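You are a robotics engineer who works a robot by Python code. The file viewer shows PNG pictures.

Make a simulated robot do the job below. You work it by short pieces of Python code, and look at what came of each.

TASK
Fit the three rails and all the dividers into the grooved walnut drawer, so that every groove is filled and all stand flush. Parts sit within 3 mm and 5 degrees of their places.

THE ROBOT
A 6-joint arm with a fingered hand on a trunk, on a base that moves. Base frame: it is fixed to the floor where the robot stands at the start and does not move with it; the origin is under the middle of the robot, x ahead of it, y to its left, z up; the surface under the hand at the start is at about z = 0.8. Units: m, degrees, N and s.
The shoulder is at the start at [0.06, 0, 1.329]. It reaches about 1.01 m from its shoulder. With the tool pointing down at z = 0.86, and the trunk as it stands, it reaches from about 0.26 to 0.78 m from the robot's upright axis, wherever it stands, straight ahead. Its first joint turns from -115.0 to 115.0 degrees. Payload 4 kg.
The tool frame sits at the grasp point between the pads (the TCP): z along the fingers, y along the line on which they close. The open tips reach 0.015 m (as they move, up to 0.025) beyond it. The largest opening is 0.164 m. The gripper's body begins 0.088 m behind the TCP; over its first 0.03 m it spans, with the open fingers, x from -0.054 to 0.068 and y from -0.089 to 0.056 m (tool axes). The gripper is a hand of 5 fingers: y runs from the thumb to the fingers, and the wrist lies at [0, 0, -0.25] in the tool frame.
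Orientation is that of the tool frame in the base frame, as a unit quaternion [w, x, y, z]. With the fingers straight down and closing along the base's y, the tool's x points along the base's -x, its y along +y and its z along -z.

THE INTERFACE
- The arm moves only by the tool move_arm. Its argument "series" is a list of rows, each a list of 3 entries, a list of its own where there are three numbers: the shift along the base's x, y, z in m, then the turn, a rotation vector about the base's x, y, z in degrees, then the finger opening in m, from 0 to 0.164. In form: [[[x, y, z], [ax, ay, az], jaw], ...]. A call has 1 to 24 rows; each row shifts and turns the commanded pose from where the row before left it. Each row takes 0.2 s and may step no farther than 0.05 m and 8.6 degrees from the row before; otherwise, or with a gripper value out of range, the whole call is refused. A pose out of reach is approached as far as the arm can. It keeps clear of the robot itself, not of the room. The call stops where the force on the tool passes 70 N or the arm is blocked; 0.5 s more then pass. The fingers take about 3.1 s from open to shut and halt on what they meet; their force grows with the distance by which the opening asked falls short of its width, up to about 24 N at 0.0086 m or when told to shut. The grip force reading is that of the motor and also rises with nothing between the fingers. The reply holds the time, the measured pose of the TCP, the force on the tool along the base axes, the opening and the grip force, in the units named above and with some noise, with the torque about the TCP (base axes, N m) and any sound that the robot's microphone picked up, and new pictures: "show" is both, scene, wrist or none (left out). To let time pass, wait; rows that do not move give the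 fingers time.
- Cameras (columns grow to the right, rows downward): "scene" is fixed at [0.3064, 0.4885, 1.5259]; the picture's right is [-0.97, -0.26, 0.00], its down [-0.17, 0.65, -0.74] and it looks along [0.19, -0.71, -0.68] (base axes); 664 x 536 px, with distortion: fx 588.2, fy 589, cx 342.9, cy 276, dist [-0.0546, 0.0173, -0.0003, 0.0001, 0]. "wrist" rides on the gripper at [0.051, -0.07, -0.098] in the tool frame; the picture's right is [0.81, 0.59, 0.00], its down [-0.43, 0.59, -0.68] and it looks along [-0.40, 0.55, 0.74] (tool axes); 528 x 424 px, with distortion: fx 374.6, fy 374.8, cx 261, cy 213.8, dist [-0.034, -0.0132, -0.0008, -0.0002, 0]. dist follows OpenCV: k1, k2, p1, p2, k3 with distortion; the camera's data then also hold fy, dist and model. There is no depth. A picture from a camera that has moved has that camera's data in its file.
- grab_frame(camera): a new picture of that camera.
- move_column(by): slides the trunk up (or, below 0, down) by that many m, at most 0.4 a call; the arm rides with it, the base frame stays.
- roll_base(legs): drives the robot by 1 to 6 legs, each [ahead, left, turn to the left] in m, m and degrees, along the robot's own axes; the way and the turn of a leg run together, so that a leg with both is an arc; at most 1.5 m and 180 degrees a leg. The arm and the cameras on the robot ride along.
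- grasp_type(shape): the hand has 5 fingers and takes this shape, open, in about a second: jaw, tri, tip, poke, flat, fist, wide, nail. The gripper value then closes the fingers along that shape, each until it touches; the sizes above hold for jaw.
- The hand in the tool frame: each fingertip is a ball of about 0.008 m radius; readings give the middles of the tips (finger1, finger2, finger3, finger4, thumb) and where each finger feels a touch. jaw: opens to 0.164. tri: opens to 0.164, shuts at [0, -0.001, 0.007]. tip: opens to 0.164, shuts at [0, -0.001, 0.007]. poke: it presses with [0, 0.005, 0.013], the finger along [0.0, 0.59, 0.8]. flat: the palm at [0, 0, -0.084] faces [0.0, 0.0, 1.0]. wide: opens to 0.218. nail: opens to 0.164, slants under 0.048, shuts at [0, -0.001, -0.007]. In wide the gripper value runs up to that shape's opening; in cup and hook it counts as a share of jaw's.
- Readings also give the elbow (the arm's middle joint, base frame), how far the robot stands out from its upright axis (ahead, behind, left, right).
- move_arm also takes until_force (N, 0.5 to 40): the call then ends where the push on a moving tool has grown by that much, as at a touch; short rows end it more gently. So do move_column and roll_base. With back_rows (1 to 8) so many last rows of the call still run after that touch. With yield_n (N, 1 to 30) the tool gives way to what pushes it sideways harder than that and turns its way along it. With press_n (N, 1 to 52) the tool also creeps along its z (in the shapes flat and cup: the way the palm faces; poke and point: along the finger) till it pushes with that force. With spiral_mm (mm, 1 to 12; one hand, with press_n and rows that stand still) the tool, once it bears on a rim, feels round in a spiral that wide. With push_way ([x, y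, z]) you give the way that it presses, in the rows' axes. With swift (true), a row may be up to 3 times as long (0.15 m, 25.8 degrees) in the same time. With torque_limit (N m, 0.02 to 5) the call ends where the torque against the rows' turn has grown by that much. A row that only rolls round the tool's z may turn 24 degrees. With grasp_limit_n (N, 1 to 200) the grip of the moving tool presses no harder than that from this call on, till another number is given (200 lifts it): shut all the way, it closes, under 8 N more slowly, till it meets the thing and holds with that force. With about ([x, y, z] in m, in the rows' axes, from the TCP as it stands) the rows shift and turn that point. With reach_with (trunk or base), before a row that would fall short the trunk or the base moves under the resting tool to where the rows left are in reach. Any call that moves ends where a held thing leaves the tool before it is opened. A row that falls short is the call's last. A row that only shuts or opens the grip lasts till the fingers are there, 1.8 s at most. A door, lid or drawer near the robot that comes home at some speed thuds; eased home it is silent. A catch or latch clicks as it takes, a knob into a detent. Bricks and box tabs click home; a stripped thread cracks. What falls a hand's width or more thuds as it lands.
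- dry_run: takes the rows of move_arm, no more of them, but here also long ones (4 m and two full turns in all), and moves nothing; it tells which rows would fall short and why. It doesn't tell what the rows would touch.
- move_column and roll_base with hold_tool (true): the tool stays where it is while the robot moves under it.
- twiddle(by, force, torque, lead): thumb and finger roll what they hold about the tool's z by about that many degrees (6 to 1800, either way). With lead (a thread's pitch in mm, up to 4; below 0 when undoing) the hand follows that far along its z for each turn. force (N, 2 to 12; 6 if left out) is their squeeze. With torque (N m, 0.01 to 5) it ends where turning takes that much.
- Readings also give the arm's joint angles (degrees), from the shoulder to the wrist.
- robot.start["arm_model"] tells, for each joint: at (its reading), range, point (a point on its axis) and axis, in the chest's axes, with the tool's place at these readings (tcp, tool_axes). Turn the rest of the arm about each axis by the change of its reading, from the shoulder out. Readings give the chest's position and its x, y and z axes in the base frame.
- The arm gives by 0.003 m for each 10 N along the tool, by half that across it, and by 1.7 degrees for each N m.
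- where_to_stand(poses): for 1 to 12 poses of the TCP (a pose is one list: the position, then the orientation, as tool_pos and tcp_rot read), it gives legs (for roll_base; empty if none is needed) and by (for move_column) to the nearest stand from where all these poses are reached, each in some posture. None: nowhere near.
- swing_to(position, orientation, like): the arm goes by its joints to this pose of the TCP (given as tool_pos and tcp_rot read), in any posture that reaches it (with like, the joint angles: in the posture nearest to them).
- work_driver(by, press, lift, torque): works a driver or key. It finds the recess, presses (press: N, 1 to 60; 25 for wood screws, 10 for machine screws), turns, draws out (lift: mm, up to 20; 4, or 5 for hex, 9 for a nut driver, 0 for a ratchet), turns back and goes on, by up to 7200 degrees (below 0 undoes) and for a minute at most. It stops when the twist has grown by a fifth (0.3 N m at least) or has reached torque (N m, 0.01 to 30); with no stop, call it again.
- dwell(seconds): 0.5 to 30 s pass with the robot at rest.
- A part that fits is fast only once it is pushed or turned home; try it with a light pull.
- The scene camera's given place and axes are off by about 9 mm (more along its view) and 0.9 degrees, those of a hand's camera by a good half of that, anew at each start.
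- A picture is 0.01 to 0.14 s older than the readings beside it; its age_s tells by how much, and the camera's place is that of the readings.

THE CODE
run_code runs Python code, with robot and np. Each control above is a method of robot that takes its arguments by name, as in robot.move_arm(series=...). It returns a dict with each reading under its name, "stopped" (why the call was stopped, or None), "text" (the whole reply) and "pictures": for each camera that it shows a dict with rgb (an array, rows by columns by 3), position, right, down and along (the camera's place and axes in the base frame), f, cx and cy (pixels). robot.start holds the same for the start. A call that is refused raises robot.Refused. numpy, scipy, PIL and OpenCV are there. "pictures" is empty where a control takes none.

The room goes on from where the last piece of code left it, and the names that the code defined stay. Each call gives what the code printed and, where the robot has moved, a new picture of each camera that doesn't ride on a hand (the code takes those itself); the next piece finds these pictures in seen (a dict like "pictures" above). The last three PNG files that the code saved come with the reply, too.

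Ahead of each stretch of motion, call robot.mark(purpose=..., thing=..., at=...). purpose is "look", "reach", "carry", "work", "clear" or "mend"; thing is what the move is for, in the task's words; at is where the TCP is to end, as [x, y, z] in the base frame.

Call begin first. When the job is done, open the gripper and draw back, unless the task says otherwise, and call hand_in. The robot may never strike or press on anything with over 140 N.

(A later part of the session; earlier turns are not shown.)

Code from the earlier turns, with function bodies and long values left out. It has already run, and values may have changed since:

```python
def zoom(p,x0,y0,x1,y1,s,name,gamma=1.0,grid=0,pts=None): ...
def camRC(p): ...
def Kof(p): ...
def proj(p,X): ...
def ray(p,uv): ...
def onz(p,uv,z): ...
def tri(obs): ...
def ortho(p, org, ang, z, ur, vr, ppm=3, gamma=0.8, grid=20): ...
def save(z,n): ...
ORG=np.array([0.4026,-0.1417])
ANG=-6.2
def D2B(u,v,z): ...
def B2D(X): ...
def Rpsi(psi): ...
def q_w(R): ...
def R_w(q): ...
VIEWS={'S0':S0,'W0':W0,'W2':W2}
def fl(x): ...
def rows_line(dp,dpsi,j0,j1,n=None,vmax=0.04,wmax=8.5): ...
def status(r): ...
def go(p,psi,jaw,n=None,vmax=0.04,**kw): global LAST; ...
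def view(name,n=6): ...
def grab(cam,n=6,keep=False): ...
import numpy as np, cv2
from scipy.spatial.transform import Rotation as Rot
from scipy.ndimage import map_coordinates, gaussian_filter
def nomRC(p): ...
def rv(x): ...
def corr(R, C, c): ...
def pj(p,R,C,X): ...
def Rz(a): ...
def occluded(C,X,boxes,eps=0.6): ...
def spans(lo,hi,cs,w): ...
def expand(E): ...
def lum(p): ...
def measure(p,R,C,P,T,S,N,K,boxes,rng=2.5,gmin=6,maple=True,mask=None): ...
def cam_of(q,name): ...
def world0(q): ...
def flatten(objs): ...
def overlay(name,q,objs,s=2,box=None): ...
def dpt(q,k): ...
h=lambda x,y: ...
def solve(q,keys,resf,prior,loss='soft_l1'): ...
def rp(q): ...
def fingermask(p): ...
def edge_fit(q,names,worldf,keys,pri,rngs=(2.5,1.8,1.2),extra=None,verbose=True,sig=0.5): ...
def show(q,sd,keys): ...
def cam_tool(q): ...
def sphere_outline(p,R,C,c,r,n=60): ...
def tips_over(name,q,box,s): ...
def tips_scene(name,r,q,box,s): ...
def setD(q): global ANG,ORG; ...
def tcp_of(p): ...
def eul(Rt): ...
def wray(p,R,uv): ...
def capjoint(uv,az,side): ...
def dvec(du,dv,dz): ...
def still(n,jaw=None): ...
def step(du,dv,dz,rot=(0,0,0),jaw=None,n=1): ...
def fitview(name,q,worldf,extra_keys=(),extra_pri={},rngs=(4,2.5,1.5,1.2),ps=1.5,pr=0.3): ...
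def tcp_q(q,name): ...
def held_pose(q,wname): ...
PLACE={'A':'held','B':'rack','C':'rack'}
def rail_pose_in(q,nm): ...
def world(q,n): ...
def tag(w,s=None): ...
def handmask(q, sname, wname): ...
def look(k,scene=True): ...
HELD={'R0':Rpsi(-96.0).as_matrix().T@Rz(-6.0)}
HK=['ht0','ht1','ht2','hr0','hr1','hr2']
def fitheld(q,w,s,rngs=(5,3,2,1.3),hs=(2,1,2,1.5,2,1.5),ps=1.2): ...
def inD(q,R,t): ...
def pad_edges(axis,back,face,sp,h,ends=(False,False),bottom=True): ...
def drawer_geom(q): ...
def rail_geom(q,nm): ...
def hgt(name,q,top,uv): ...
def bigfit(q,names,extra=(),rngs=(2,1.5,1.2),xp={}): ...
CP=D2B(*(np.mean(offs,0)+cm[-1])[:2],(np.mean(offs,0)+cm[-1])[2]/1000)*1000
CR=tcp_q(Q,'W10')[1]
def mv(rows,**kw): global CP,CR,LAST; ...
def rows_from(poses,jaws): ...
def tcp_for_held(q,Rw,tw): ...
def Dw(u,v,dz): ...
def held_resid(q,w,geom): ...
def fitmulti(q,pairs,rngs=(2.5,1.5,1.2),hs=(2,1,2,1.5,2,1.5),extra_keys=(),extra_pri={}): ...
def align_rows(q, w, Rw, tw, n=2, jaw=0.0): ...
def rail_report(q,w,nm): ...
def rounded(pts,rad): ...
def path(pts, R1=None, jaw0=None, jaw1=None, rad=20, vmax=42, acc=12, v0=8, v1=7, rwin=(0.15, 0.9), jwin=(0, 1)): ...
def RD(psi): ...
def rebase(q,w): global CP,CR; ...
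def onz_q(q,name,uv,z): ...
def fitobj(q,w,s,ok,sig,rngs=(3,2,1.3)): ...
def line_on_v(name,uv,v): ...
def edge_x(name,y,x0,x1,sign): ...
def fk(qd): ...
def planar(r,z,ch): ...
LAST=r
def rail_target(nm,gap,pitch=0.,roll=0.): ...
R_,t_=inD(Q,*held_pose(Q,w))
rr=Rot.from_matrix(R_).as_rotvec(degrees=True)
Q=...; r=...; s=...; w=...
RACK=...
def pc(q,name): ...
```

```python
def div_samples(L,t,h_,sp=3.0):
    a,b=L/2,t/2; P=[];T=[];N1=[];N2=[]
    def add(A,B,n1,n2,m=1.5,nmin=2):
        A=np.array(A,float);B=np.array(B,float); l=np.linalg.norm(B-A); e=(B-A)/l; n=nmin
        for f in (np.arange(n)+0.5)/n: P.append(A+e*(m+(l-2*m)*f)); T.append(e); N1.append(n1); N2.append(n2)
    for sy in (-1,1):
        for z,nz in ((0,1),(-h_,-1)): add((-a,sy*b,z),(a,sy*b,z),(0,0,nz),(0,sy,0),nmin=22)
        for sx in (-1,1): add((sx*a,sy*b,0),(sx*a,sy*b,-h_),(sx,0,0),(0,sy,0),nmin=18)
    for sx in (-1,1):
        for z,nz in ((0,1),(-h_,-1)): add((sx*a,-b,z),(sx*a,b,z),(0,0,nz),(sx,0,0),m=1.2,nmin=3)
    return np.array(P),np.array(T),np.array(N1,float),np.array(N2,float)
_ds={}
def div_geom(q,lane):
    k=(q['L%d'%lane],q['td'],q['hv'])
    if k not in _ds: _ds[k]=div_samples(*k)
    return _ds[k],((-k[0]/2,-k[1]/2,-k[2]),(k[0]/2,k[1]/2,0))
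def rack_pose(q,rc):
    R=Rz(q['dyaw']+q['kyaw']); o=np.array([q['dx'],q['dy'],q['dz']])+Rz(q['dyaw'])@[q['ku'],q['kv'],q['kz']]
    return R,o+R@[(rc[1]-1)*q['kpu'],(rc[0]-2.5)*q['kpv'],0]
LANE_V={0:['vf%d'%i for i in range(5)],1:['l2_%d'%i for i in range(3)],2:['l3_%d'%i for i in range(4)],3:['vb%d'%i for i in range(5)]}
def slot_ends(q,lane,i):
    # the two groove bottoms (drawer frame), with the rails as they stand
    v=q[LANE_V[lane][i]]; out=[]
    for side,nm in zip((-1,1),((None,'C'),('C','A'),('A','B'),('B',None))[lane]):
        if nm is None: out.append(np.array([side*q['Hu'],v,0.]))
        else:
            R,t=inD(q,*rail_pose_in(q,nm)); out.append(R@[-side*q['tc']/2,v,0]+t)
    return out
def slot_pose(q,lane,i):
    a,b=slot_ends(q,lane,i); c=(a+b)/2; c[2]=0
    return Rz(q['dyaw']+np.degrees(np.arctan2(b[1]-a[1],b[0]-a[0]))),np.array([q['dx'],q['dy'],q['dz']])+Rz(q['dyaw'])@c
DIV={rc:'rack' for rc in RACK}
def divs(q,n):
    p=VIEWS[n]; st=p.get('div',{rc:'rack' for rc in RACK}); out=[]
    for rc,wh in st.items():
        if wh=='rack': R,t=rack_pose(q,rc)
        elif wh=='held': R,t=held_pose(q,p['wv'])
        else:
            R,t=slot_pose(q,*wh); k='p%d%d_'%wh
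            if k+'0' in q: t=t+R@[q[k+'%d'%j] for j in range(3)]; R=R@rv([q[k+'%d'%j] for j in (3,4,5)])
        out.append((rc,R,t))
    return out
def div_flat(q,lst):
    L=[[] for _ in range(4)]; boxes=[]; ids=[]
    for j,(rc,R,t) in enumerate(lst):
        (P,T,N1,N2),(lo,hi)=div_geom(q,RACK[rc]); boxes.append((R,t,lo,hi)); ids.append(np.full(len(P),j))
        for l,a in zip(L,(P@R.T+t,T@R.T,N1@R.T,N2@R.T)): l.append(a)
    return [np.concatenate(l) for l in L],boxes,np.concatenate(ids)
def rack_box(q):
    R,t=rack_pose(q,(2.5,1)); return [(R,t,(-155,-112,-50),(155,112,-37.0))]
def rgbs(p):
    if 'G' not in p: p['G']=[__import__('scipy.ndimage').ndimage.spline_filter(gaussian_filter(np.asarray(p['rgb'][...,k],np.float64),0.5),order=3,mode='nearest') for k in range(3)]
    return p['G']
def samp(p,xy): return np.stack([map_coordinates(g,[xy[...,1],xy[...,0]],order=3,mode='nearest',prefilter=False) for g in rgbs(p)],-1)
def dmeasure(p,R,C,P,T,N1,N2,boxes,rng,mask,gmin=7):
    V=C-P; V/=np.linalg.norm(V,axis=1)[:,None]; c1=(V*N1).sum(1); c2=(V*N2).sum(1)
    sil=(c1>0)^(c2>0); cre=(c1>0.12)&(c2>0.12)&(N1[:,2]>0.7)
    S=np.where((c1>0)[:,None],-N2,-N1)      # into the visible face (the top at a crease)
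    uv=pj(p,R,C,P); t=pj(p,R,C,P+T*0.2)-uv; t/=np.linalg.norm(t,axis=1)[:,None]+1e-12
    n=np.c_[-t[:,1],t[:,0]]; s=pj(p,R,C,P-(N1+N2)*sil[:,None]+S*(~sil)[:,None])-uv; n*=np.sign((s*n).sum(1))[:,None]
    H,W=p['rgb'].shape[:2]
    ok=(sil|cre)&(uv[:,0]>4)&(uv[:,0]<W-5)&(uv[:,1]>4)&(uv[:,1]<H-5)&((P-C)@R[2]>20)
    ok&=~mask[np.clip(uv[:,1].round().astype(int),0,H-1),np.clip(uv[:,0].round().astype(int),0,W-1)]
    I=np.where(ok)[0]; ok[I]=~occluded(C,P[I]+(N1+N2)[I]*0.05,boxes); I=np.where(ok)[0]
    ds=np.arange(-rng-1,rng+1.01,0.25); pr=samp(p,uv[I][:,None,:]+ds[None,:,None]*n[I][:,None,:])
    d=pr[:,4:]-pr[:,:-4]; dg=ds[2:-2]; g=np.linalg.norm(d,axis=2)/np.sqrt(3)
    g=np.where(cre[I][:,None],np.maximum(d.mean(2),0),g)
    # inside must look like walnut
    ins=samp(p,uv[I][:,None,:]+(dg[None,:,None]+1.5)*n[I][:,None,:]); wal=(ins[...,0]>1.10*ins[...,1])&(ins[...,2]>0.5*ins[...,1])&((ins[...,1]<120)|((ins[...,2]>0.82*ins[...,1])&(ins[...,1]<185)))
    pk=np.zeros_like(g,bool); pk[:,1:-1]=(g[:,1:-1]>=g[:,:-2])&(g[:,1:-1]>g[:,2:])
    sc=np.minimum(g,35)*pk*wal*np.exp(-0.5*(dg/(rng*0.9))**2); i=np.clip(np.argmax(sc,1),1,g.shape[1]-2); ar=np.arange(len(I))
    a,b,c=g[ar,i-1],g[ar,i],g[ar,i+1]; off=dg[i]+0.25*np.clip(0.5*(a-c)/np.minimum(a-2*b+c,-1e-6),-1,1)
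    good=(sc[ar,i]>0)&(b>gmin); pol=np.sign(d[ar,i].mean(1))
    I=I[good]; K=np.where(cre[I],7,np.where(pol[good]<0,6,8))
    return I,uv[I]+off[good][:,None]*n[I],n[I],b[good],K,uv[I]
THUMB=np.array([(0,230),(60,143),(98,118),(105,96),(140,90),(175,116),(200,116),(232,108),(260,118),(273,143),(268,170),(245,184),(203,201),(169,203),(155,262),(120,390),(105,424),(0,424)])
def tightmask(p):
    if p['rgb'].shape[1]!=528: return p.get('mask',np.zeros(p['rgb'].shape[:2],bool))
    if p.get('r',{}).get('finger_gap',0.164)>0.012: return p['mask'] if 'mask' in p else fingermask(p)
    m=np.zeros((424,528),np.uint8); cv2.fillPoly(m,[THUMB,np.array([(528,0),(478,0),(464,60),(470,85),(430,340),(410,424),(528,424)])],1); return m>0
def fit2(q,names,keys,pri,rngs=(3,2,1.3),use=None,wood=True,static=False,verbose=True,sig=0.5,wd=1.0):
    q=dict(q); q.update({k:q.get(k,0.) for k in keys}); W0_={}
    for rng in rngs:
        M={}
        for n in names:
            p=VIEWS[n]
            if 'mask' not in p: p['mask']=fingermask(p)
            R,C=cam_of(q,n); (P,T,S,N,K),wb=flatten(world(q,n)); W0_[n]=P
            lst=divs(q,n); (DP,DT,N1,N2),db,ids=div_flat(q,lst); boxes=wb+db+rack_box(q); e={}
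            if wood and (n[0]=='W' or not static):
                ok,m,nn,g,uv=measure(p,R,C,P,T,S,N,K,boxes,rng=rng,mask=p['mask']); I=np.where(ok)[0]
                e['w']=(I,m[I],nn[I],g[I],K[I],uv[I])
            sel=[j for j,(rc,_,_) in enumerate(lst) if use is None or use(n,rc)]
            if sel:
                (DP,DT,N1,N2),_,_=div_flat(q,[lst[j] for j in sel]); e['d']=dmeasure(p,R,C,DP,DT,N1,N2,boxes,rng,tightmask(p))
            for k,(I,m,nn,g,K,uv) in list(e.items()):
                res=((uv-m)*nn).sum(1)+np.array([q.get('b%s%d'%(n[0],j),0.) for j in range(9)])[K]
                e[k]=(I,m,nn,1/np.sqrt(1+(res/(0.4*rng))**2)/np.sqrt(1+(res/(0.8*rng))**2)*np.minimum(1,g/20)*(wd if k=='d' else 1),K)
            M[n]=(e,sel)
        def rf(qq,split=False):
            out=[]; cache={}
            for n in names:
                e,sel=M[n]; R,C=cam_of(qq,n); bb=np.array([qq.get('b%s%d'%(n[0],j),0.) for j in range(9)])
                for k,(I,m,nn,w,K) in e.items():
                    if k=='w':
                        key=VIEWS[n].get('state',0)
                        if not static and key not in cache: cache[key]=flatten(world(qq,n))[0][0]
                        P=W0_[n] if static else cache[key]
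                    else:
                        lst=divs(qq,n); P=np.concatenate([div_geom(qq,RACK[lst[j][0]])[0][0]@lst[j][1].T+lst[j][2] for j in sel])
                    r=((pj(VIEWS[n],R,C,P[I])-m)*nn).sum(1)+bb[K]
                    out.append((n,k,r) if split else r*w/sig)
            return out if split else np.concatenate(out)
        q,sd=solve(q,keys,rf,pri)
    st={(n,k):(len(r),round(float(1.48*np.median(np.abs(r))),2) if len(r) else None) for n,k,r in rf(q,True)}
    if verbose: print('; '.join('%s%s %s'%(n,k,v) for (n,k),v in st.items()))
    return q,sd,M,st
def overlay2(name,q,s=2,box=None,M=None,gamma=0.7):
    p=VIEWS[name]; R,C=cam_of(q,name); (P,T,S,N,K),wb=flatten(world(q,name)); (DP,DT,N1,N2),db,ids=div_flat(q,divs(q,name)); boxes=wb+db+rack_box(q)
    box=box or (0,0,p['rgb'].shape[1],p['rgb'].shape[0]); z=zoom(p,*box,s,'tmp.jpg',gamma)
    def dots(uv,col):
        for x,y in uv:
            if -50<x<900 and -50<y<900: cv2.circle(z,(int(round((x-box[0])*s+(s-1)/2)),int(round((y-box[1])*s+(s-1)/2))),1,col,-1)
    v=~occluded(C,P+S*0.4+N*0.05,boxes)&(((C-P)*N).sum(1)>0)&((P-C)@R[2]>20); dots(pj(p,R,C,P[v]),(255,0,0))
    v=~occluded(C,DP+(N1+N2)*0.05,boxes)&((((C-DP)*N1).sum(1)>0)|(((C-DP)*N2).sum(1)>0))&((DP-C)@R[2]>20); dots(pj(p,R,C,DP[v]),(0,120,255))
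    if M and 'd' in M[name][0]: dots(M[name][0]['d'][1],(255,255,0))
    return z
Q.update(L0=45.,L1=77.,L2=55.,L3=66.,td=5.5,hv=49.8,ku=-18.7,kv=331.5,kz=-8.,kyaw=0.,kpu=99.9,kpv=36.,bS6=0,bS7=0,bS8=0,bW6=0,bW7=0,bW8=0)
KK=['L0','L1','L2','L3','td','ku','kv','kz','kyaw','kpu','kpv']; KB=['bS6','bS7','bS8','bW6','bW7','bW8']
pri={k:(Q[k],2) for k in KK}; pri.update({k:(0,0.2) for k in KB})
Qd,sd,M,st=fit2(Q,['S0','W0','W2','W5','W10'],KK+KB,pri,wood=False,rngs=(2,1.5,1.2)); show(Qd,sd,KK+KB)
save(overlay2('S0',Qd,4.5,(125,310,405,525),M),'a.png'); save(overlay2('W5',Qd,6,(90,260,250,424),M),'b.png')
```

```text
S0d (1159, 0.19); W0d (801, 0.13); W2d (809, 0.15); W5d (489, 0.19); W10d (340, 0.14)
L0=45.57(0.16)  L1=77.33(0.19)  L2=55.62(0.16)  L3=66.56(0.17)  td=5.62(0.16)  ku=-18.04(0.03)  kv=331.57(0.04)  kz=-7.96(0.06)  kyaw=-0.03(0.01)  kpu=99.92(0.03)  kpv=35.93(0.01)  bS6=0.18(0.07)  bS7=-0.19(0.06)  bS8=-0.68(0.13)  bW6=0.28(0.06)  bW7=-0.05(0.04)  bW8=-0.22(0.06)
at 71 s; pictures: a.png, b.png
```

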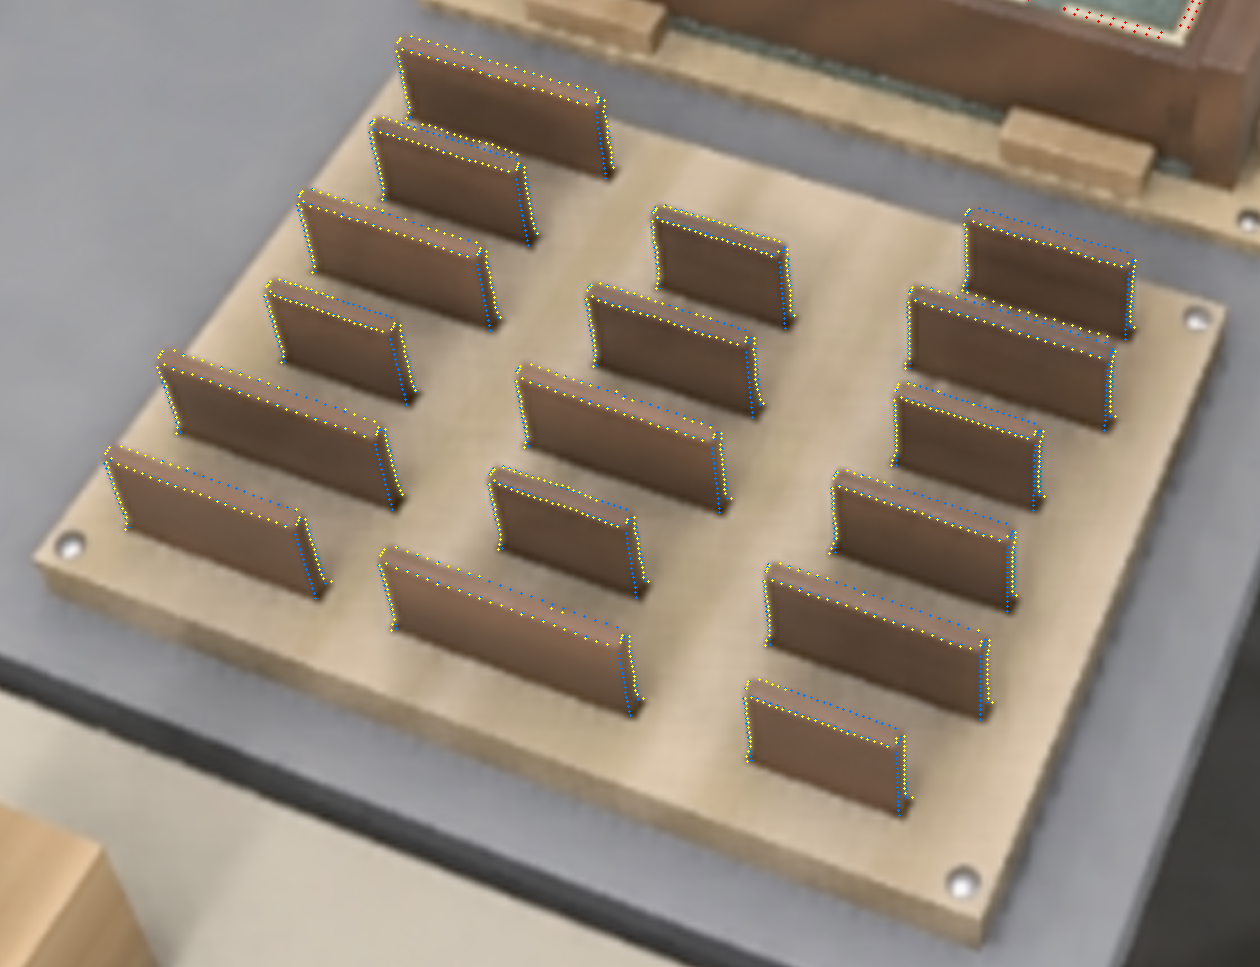

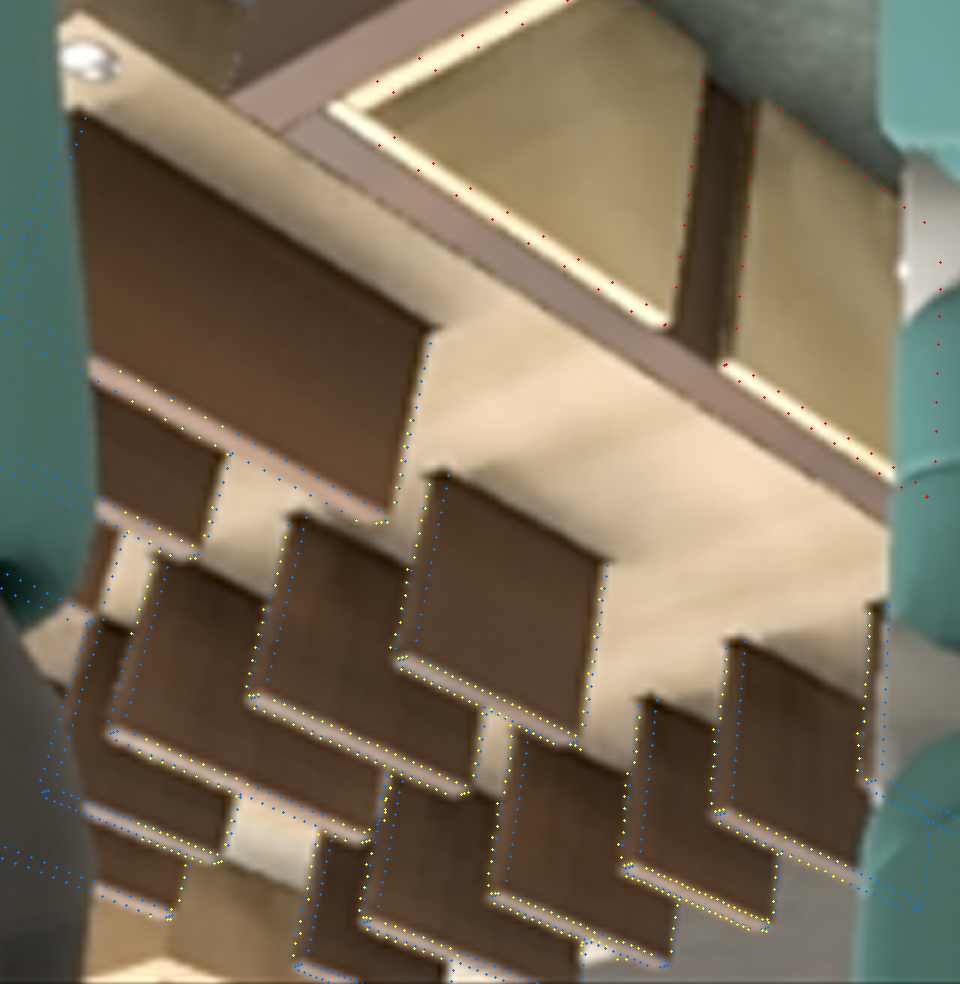

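```python
Q=Qd
def tag(w,s=None):
    for n in (w,s):
        if n: VIEWS[n].update(place=dict(PLACE),wv=w,state=w,div=dict(DIV))
NV=[32]
def look2(scene=True,nw=4,ns=3):
    k=NV[0]; NV[0]+=1; w='W%d'%k; s='S%d'%k if scene else None
    view(w,nw)
    if scene: VIEWS[s]=grab('scene',ns)
    tag(w,s)
    if scene: VIEWS[s]['mask']=handmask(Q,s,w)
    return w,s
def vkeys(w,ps=1.2,pr=0.15):
    ks=[w+'_%d'%i for i in range(6)]; return ks,{k:(0,ps if i<3 else pr) for i,k in enumerate(ks)}
def grasp_pose(rc,ht=(0,-1.8,1.5)):
    R,t=rack_pose(Q,rc); Rt=RD(Q['kyaw']); return t-Rt@np.array(ht,float),Rt
rebase(Q,'W31')
robot.mark(purpose='clear',thing='rail in the front grooves',at=fl(Dw(-82,0,35)/1000))
r=mv(still(1,0.020)); PLACE['C']='in'
rc=(0,0); Pg,Rg=grasp_pose(rc)
robot.mark(purpose='reach',thing='divider',at=fl(Pg/1000))
rows=path([CP+[0,0,42],Pg+[0,0,48],Pg+[0,0,18]],Rg,jaw1=0.015,rad=(20,20),rwin=(0.17,0.92),jwin=(0.3,0.4)); print(len(rows))
r=mv(rows+still(2,0.015)); print(r['fingertips']); w,s=look2()
ks,pri=vkeys(w); RPK=[n+'p%d'%i for n in 'CAB' for i in range(6)]
pri.update({k:(0,sg) for k,sg in zip(RPK,[0.5,0.4,0.15,0.05,0.5,0.2]*3)})
Q,sd,M,st=fit2(Q,[w,s],ks+RPK,pri,rngs=(4,2.5,1.3),use=lambda n,rc:n[0]=='W'); show(Q,sd,ks+RPK)
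t,Rt=tcp_q(Q,w); print('seen-cmd',Rz(ANG).T@(t-CP),eul(Rt),eul(CR))
save(overlay2(w,Q,2,None,M),'a.png'); save(overlay2(s,Q,4,(170,170,470,440)),'b.png')
```

```text
t 72.5 stop None D [-82.91   1.42 859.9 ] rot [-97.04  -0.59  -2.97] F [1.0, 0.6, 0.0] M [-0.01, -0.01, 0.0] gap 0.0213 gf 0.1 q [28.2, 38.1, 0.0, 124.1, 3.7, 14.7, -24.6]
15
t 76.7 stop None D [-118.42  243.51  875.4 ] rot [-6.07 -0.01 -0.11] F [0.3, -0.3, -0.3] M [-0.02, 0.01, 0.01] gap 0.0144 gf 0.0 q [-7.6, 32.8, 0.0, 132.2, 0.2, 14.8, -76.3]
[[0.1115, -0.036, -0.0103], [0.0097, 0.0122, 0.0073], [-0.0088, 0.0121, 0.0074], [-0.1124, -0.0361, -0.0109], [0.0003, -0.016, 0.0071]]
W32w (0, None); W32d (537, 0.23); S32w (597, 0.11)
W32_0=0.31(0.06)  W32_1=-1.10(0.08)  W32_2=1.48(0.10)  W32_3=0.06(0.03)  W32_4=-0.10(0.02)  W32_5=-0.10(0.02)  Cp0=-0.22(0.30)  Cp1=-0.04(0.32)  Cp2=0.00(0.14)  Cp3=-0.00(0.05)  Cp4=0.02(0.50)  Cp5=-0.08(0.15)  Ap0=0.04(0.35)  Ap1=-0.11(0.36)  Ap2=0.02(0.15)  Ap3=0.00(0.05)  Ap4=-0.01(0.50)  Ap5=-0.02(0.15)  Bp0=0.04(0.12)  Bp1=-0.08(0.23)  Bp2=0.01(0.14)  Bp3=0.00(0.05)  Bp4=0.16(0.33)  Bp5=0.12(0.08)
seen-cmd [-0.7225 -0.1975 -0.7964] [ 0.0003 -0.1049 -6.2115] [ 0.      0.     -6.1714]
at 77 s; pictures: scene, a.png, b.png
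```

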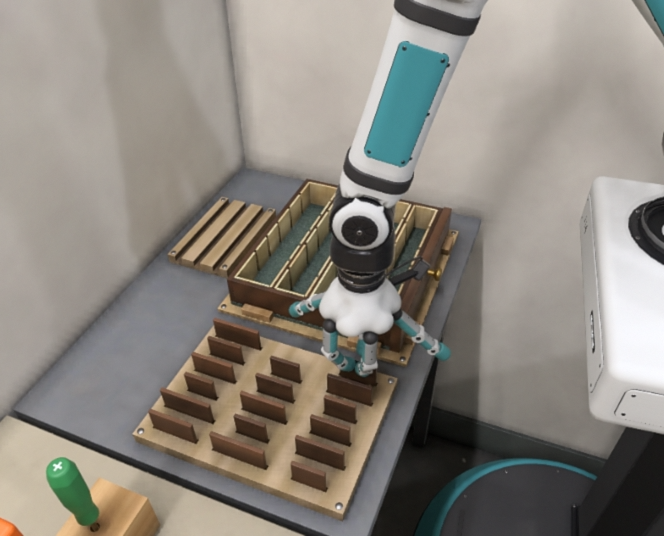

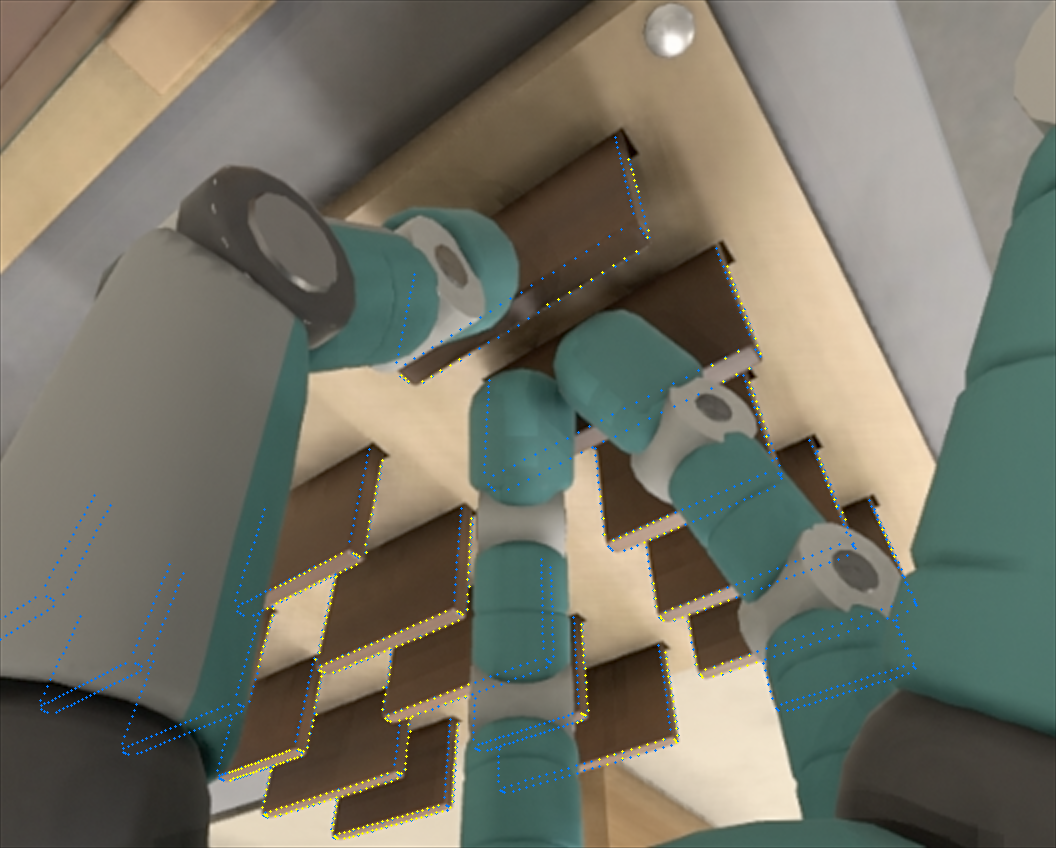

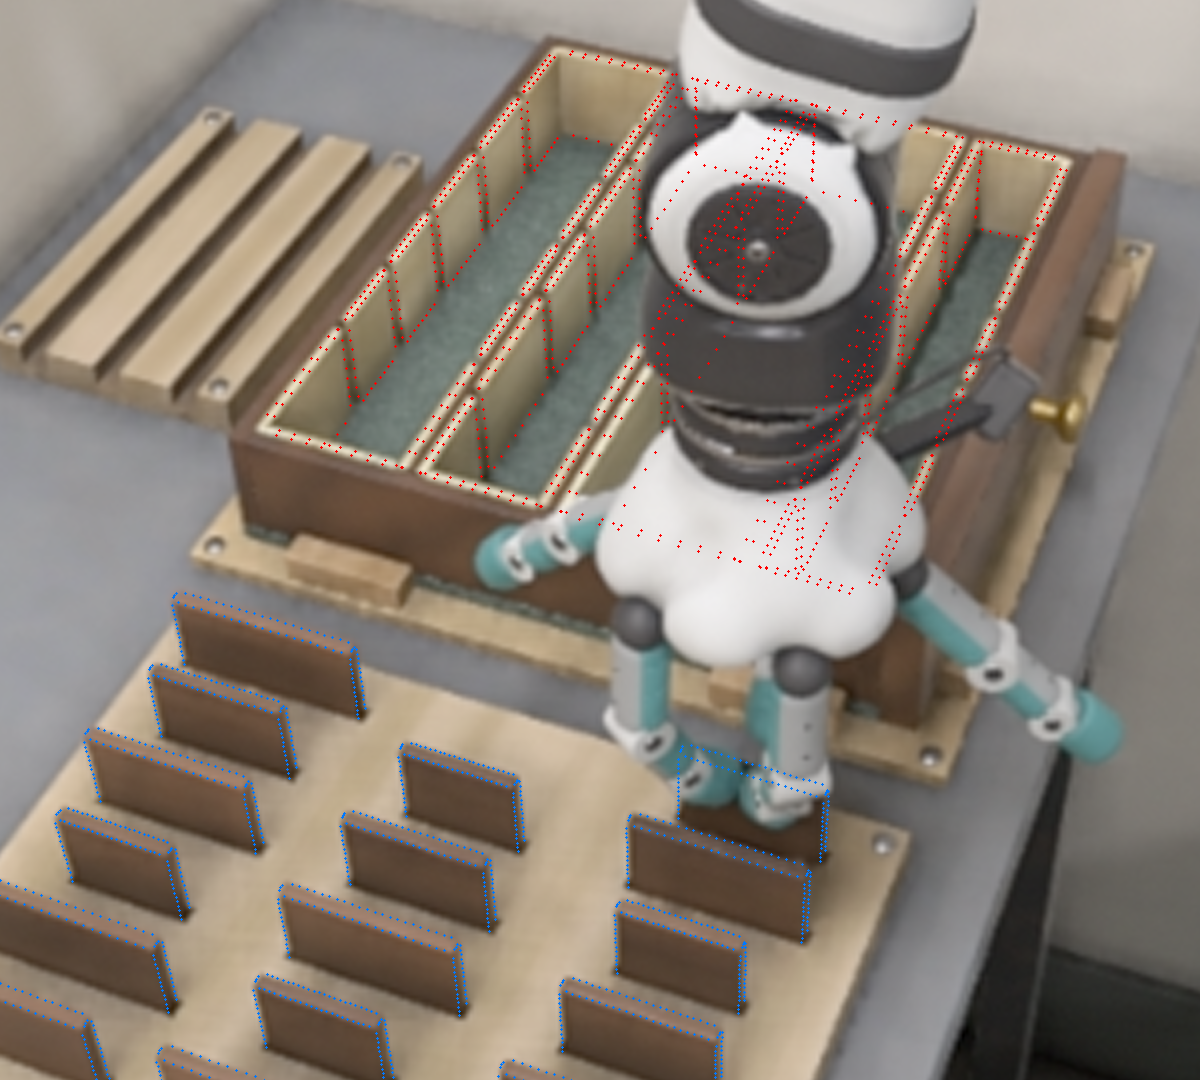

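```python
dd=Rz(ANG).T@(Pg-t); print(dd)
r=mv(step(dd[0],dd[1],dd[2]*0.45)+step(0,0,dd[2]*0.35)+step(0,0,dd[2]*0.2))
r=mv(still(1,0.0),grasp_limit_n=5); print(r['fingertips'],r.get('touch'))
HELD['R0']=RD(0).T@Rz(Q['dyaw']); DIV[rc]='held'
Q.update(ht0=0,ht1=-1.8,ht2=1.5,hr0=0,hr1=0,hr2=0)
w,s=look2()
def fitdiv(q,w,s,rngs=(5,3,2,1.3),hs=(1.5,1,1,2,1,1),rack=False,verbose=True):
    ks,pri=vkeys(w); pri.update({k:(q[k],sg) for k,sg in zip(HK,hs)}); st_=VIEWS[w]['div']
    q,sd,M,st=fit2(q,[n for n in (w,s) if n],ks+HK,pri,rngs=rngs,static=True,use=lambda n,rc:st_[rc]=='held' or (rack and n[0]=='W' and st_[rc]=='rack'),verbose=verbose)
    if verbose: show(q,sd,HK)
    return q,sd,M,st
Q,sd,M,st=fitdiv(Q,w,s,rack=True)
save(overlay2(w,Q,2,None,M),'a.png'); save(overlay2(s,Q,8,(290,300,450,420),M),'b.png')
```

```text
[  0.7225   0.1975 -17.2036]
t 77.7 stop None D [-115.41  242.62  857.6 ] rot [-6.07 -0.01 -0.11] F [-0.2, 0.2, 0.4] M [0.0, 0.03, -0.01] gap 0.0144 gf 0.1 q [-7.5, 35.8, 0.0, 131.0, 0.2, 12.9, -76.4]
t 79.0 stop None D [-115.51  242.61  857.5 ] rot [-6.07 -0.01 -0.11] F [-0.2, -1.2, 0.8] M [0.01, 0.01, -0.01] gap 0.0019 gf 5.3 q [-7.5, 35.9, 0.0, 131.1, 0.1, 12.9, -76.3]
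[[0.1051, -0.0346, -0.0041], [0.0068, 0.0077, 0.0085], [-0.007, 0.0079, 0.0066], [-0.1065, -0.0338, -0.006], [0.0, -0.0097, 0.0071]] [None, [0.0044, 0.004, 0.0081], [-0.0044, 0.0052, 0.0073], None, [-0.0006, -0.004, 0.007]]
W33w (0, None); W33d (418, 0.27); S33d (4, 0.03)
ht0=0.08(0.23)  ht1=-1.70(0.20)  ht2=2.19(0.31)  hr0=0.88(1.08)  hr1=0.04(0.47)  hr2=1.15(0.35)
at 79 s; pictures: scene, a.png, b.png
```

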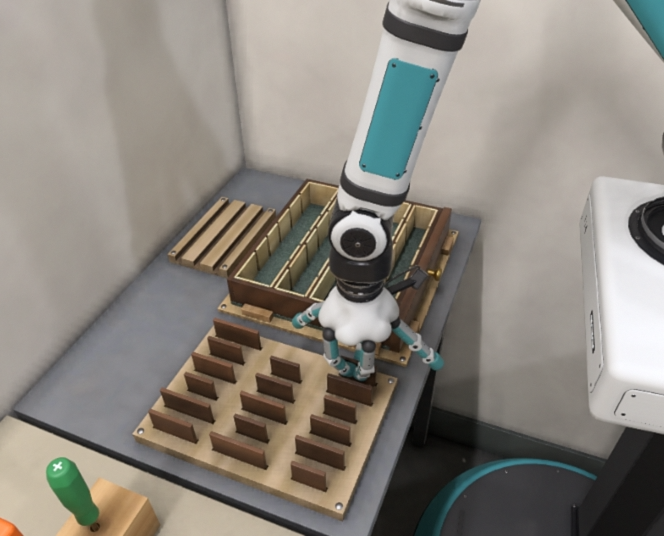

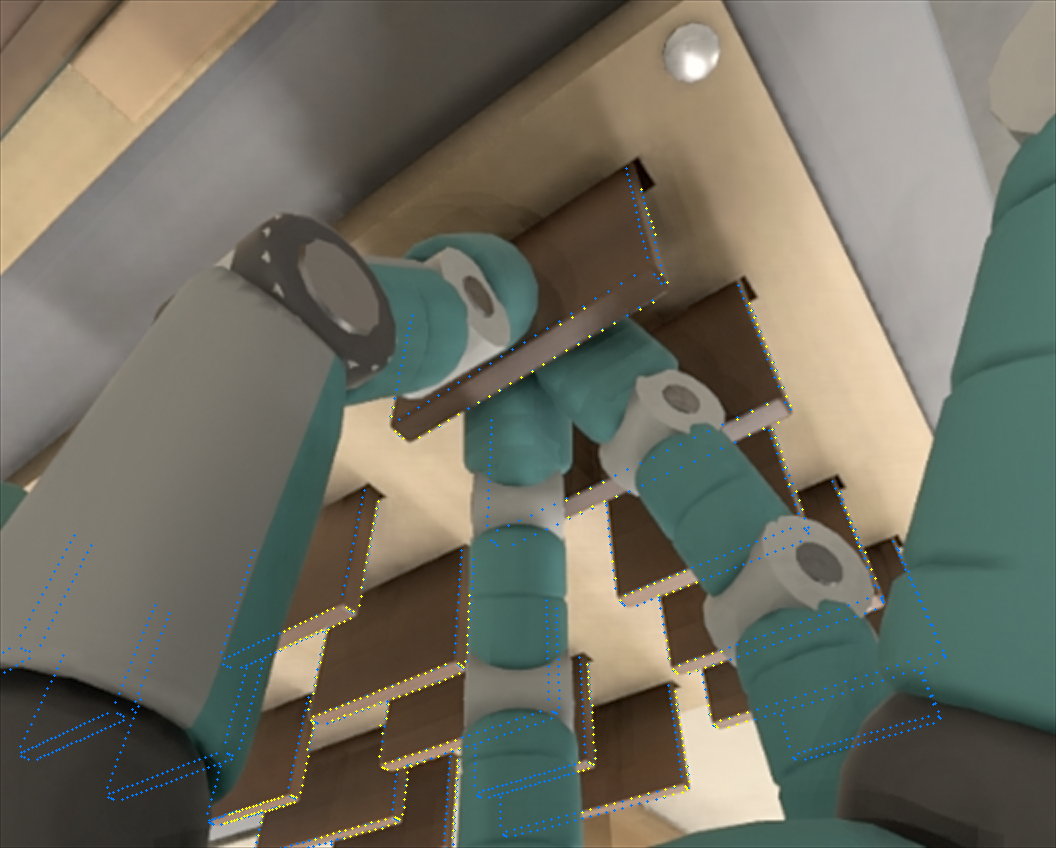

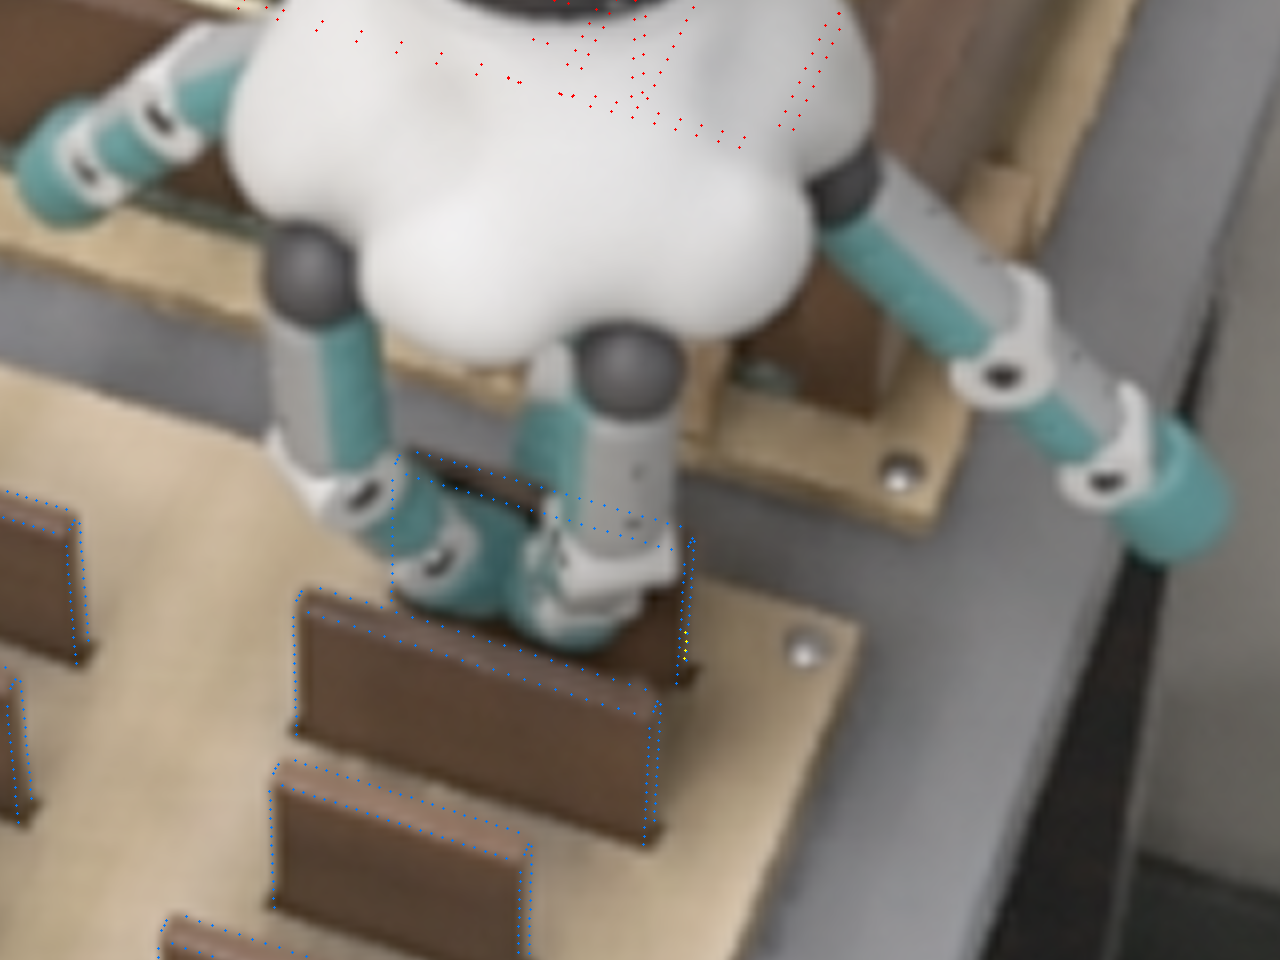

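```python
def div_target(lane,i,gap):
    R,t=slot_pose(Q,lane,i); return R,t+[0,0,gap+Q['hv']]
def div_report(q,w,lane,i,pr=True):
    Rs,ts=slot_pose(q,lane,i); R,t=held_pose(q,w); R=Rs.T@R; t=Rs.T@(t-ts); L=q['L%d'%lane]/2
    rr=Rot.from_matrix(R).as_rotvec(degrees=True); b=R@[0,0,-q['hv']]+t
    if pr: print(w,'rot',rr.round(2),'bottom mid',b.round(2),'ends v',(R@[-L,0,-q['hv']]+t)[1].round(2),(R@[L,0,-q['hv']]+t)[1].round(2),'top',t.round(2),'seen-cmd',(Rz(ANG).T@(tcp_q(q,w)[0]-CP)).round(2),(eul(tcp_q(q,w)[1])-eul(CR)).round(2))
    return rr,b,t
lane,si=2,0
Q.update(hr0=0,hr1=0,hr2=0,ht2=1.8)
Pt,Rt=tcp_for_held(Q,*div_target(lane,si,5))
robot.mark(purpose='carry',thing='divider to its grooves',at=fl((Pt-[0,0,54])/1000))
zc=Q['dz']+Q['hv']+18
rows=path([np.r_[CP[:2],zc],np.r_[Pt[:2],zc],Pt],Rt,rad=(22,10),vmax=42,acc=10,v0=7,v1=5); print(len(rows))
r=mv(rows+still(2)); print(r['fingertips']); w,s=look2()
Q,sd,M,st=fitdiv(Q,w,s,rngs=(6,4,2.5,1.3),hs=(1.5,1,1,3,1.5,1.5)); div_report(Q,w,lane,si)
save(overlay2(w,Q,2,None,M),'a.png'); c=pj(VIEWS[s],*cam_of(Q,s),held_pose(Q,w)[1][None])[0].astype(int)
save(overlay2(s,Q,12,(c[0]-45,c[1]-30,c[0]+45,c[1]+50),M),'b.png')
```

```text
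11
t 81.8 stop None D [ 32.52 101.75 918.5 ] rot [-6.07 -0.01 -0.11] F [0.7, -0.1, 0.9] M [0.05, -0.05, -0.02] gap 0.0029 gf 5.3 q [12.2, 38.3, 0.0, 107.5, 0.2, 34.0, -96.1]
[[0.0927, -0.03, 0.0029], [0.0068, 0.0077, 0.0085], [-0.007, 0.0079, 0.0066], [-0.0938, -0.0291, 0.0032], [0.0004, -0.0098, 0.0064]]
W34w (117, 0.25); W34d (47, 0.23); S34d (28, 0.81)
ht0=0.52(0.16)  ht1=-1.60(0.18)  ht2=1.44(0.25)  hr0=-2.21(0.40)  hr1=-0.19(0.30)  hr2=0.97(0.29)
W34 rot [-2.21 -0.28  0.95] bottom mid [ 0.07 -1.01  4.24] ends v -1.47 -0.55 top [-0.19  0.91 54.  ] seen-cmd [ 0.25  0.81 -1.16] [ 0.01 -0.09 -0.02]
at 82 s; pictures: scene, a.png, b.png
```

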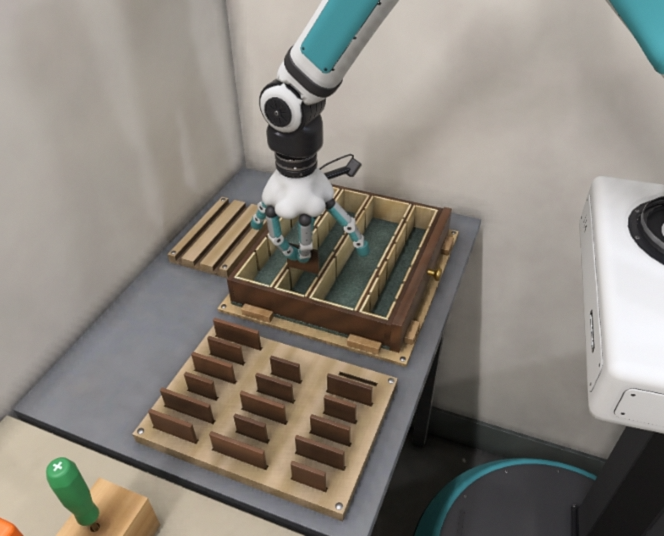

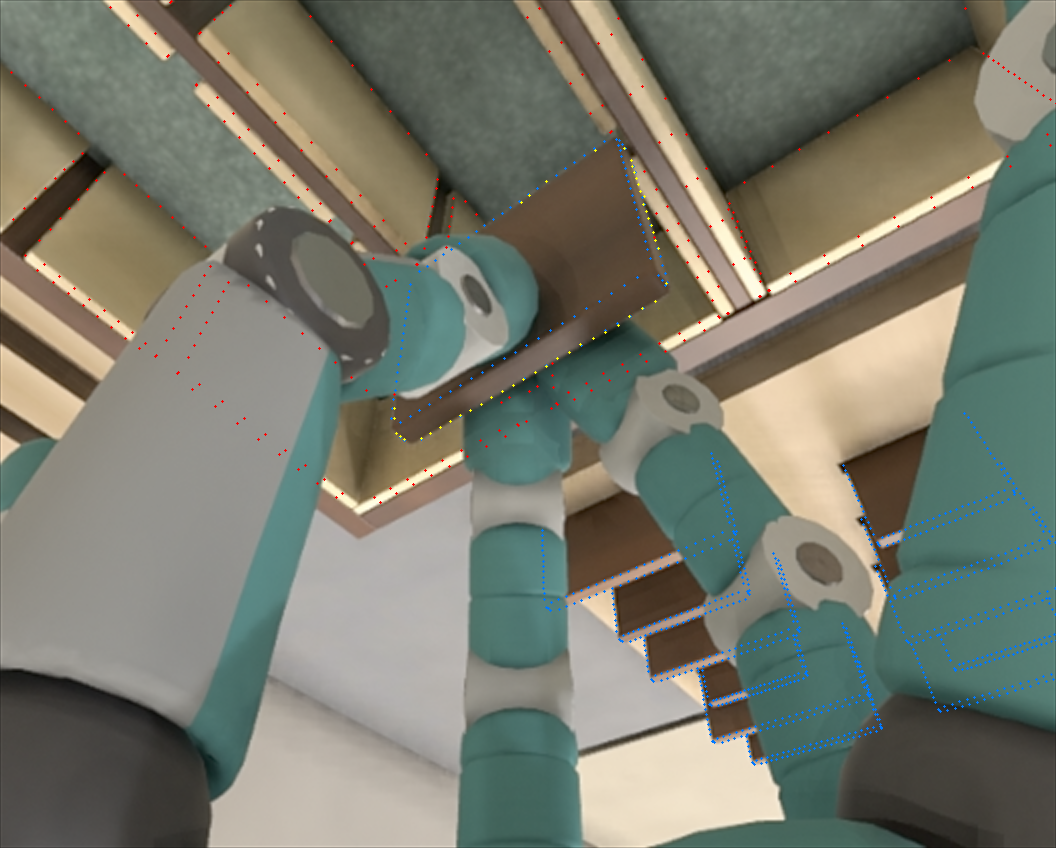

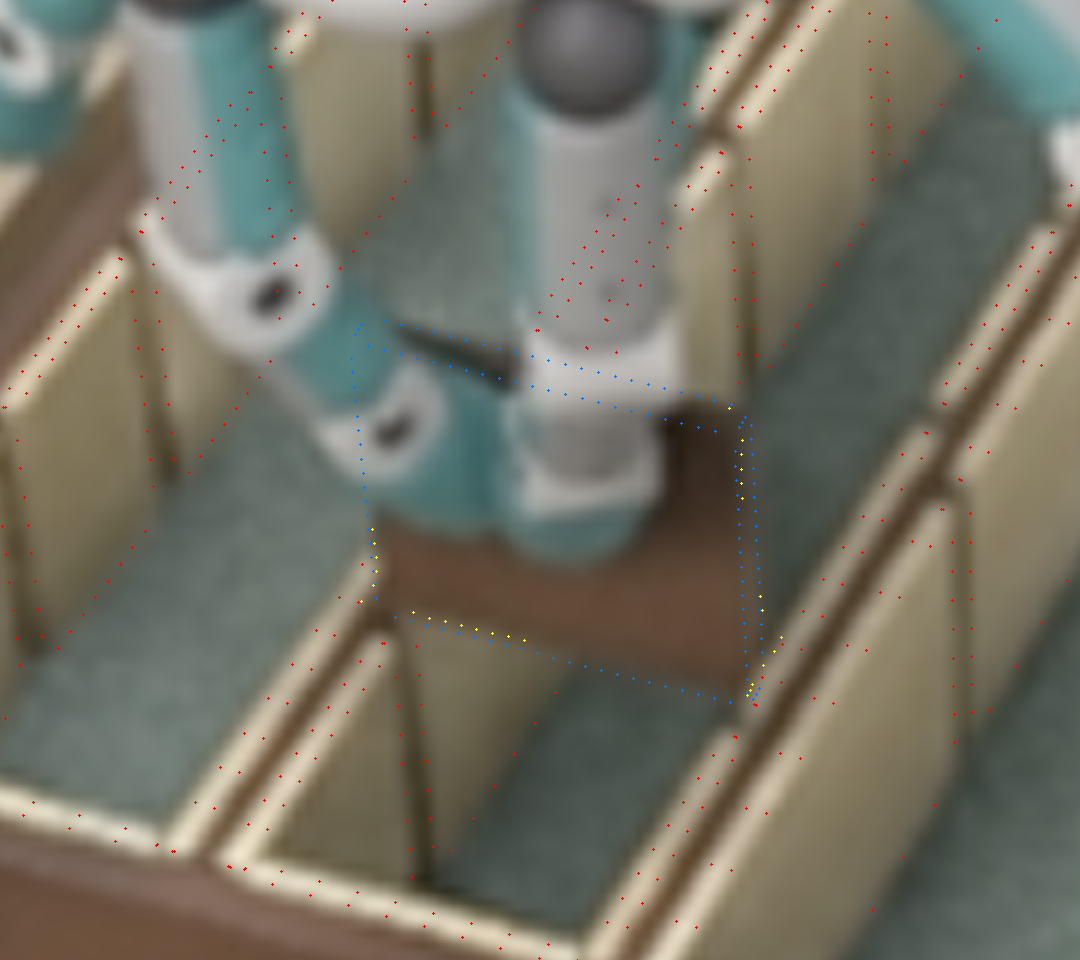

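```python
ks,pri=vkeys('W33'); qq,sd,M3,st=fit2(Q,['W33'],ks,pri,rngs=(2.5,1.3),static=True,use=lambda n,r_:r_!=(0,0)); show(qq,sd,ks)
t,Rt=tcp_q(qq,'W33'); Rr,tr_=rack_pose(qq,(0,0)); print('in hand if still in rack place',Rt.T@(tr_-t), eul(Rt))
ks,pri=vkeys('W34'); qq,sd,M3,st=fit2(Q,['W34'],ks,pri,rngs=(2.5,1.3),static=True,use=lambda n,r_:r_!=(0,0)); show(qq,sd,ks); show(Q,{},ks)
zoom(VIEWS['W34'],180,50,360,235,6,'a.png',0.7,20)
zoom(VIEWS['S34'],275,240,335,285,20,'b.png',0.6,10)
# compare the finger tips in the scene picture with the wrist-derived hand pose
t,Rt=tcp_q(Q,'W34'); z=zoom(VIEWS['S34'],240,200,380,290,9,'tmp.jpg',0.8); R,C=cam_of(Q,'S34')
for c in np.array(LAST['fingertips'])*1000@Rt.T+t:
    for x,y in sphere_outline(VIEWS['S34'],R,C,c,8.5,30): cv2.circle(z,(int(round((x-240)*9+4)),int(round((y-200)*9+4))),1,(255,0,0),-1)
save(z,'c.png')
```

```text
W33w (0, None); W33d (382, 0.27)
W33_0=0.05(0.05)  W33_1=-0.29(0.10)  W33_2=0.46(0.11)  W33_3=0.02(0.04)  W33_4=0.07(0.03)  W33_5=-0.10(0.03)
in hand if still in rack place [ 0.8765 -1.4993  1.8039] [-0.002  -0.103  -6.1755]
W34w (117, 0.27); W34d (142, 0.22)
W34_0=0.74(0.07)  W34_1=0.17(0.07)  W34_2=-0.38(0.11)  W34_3=-0.05(0.03)  W34_4=-0.07(0.05)  W34_5=-0.03(0.02)
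W34_0=0.73(0.00)  W34_1=0.17(0.00)  W34_2=-0.36(0.00)  W34_3=-0.05(0.00)  W34_4=-0.08(0.00)  W34_5=-0.01(0.00)
at 82 s; pictures: a.png, b.png, c.png
```

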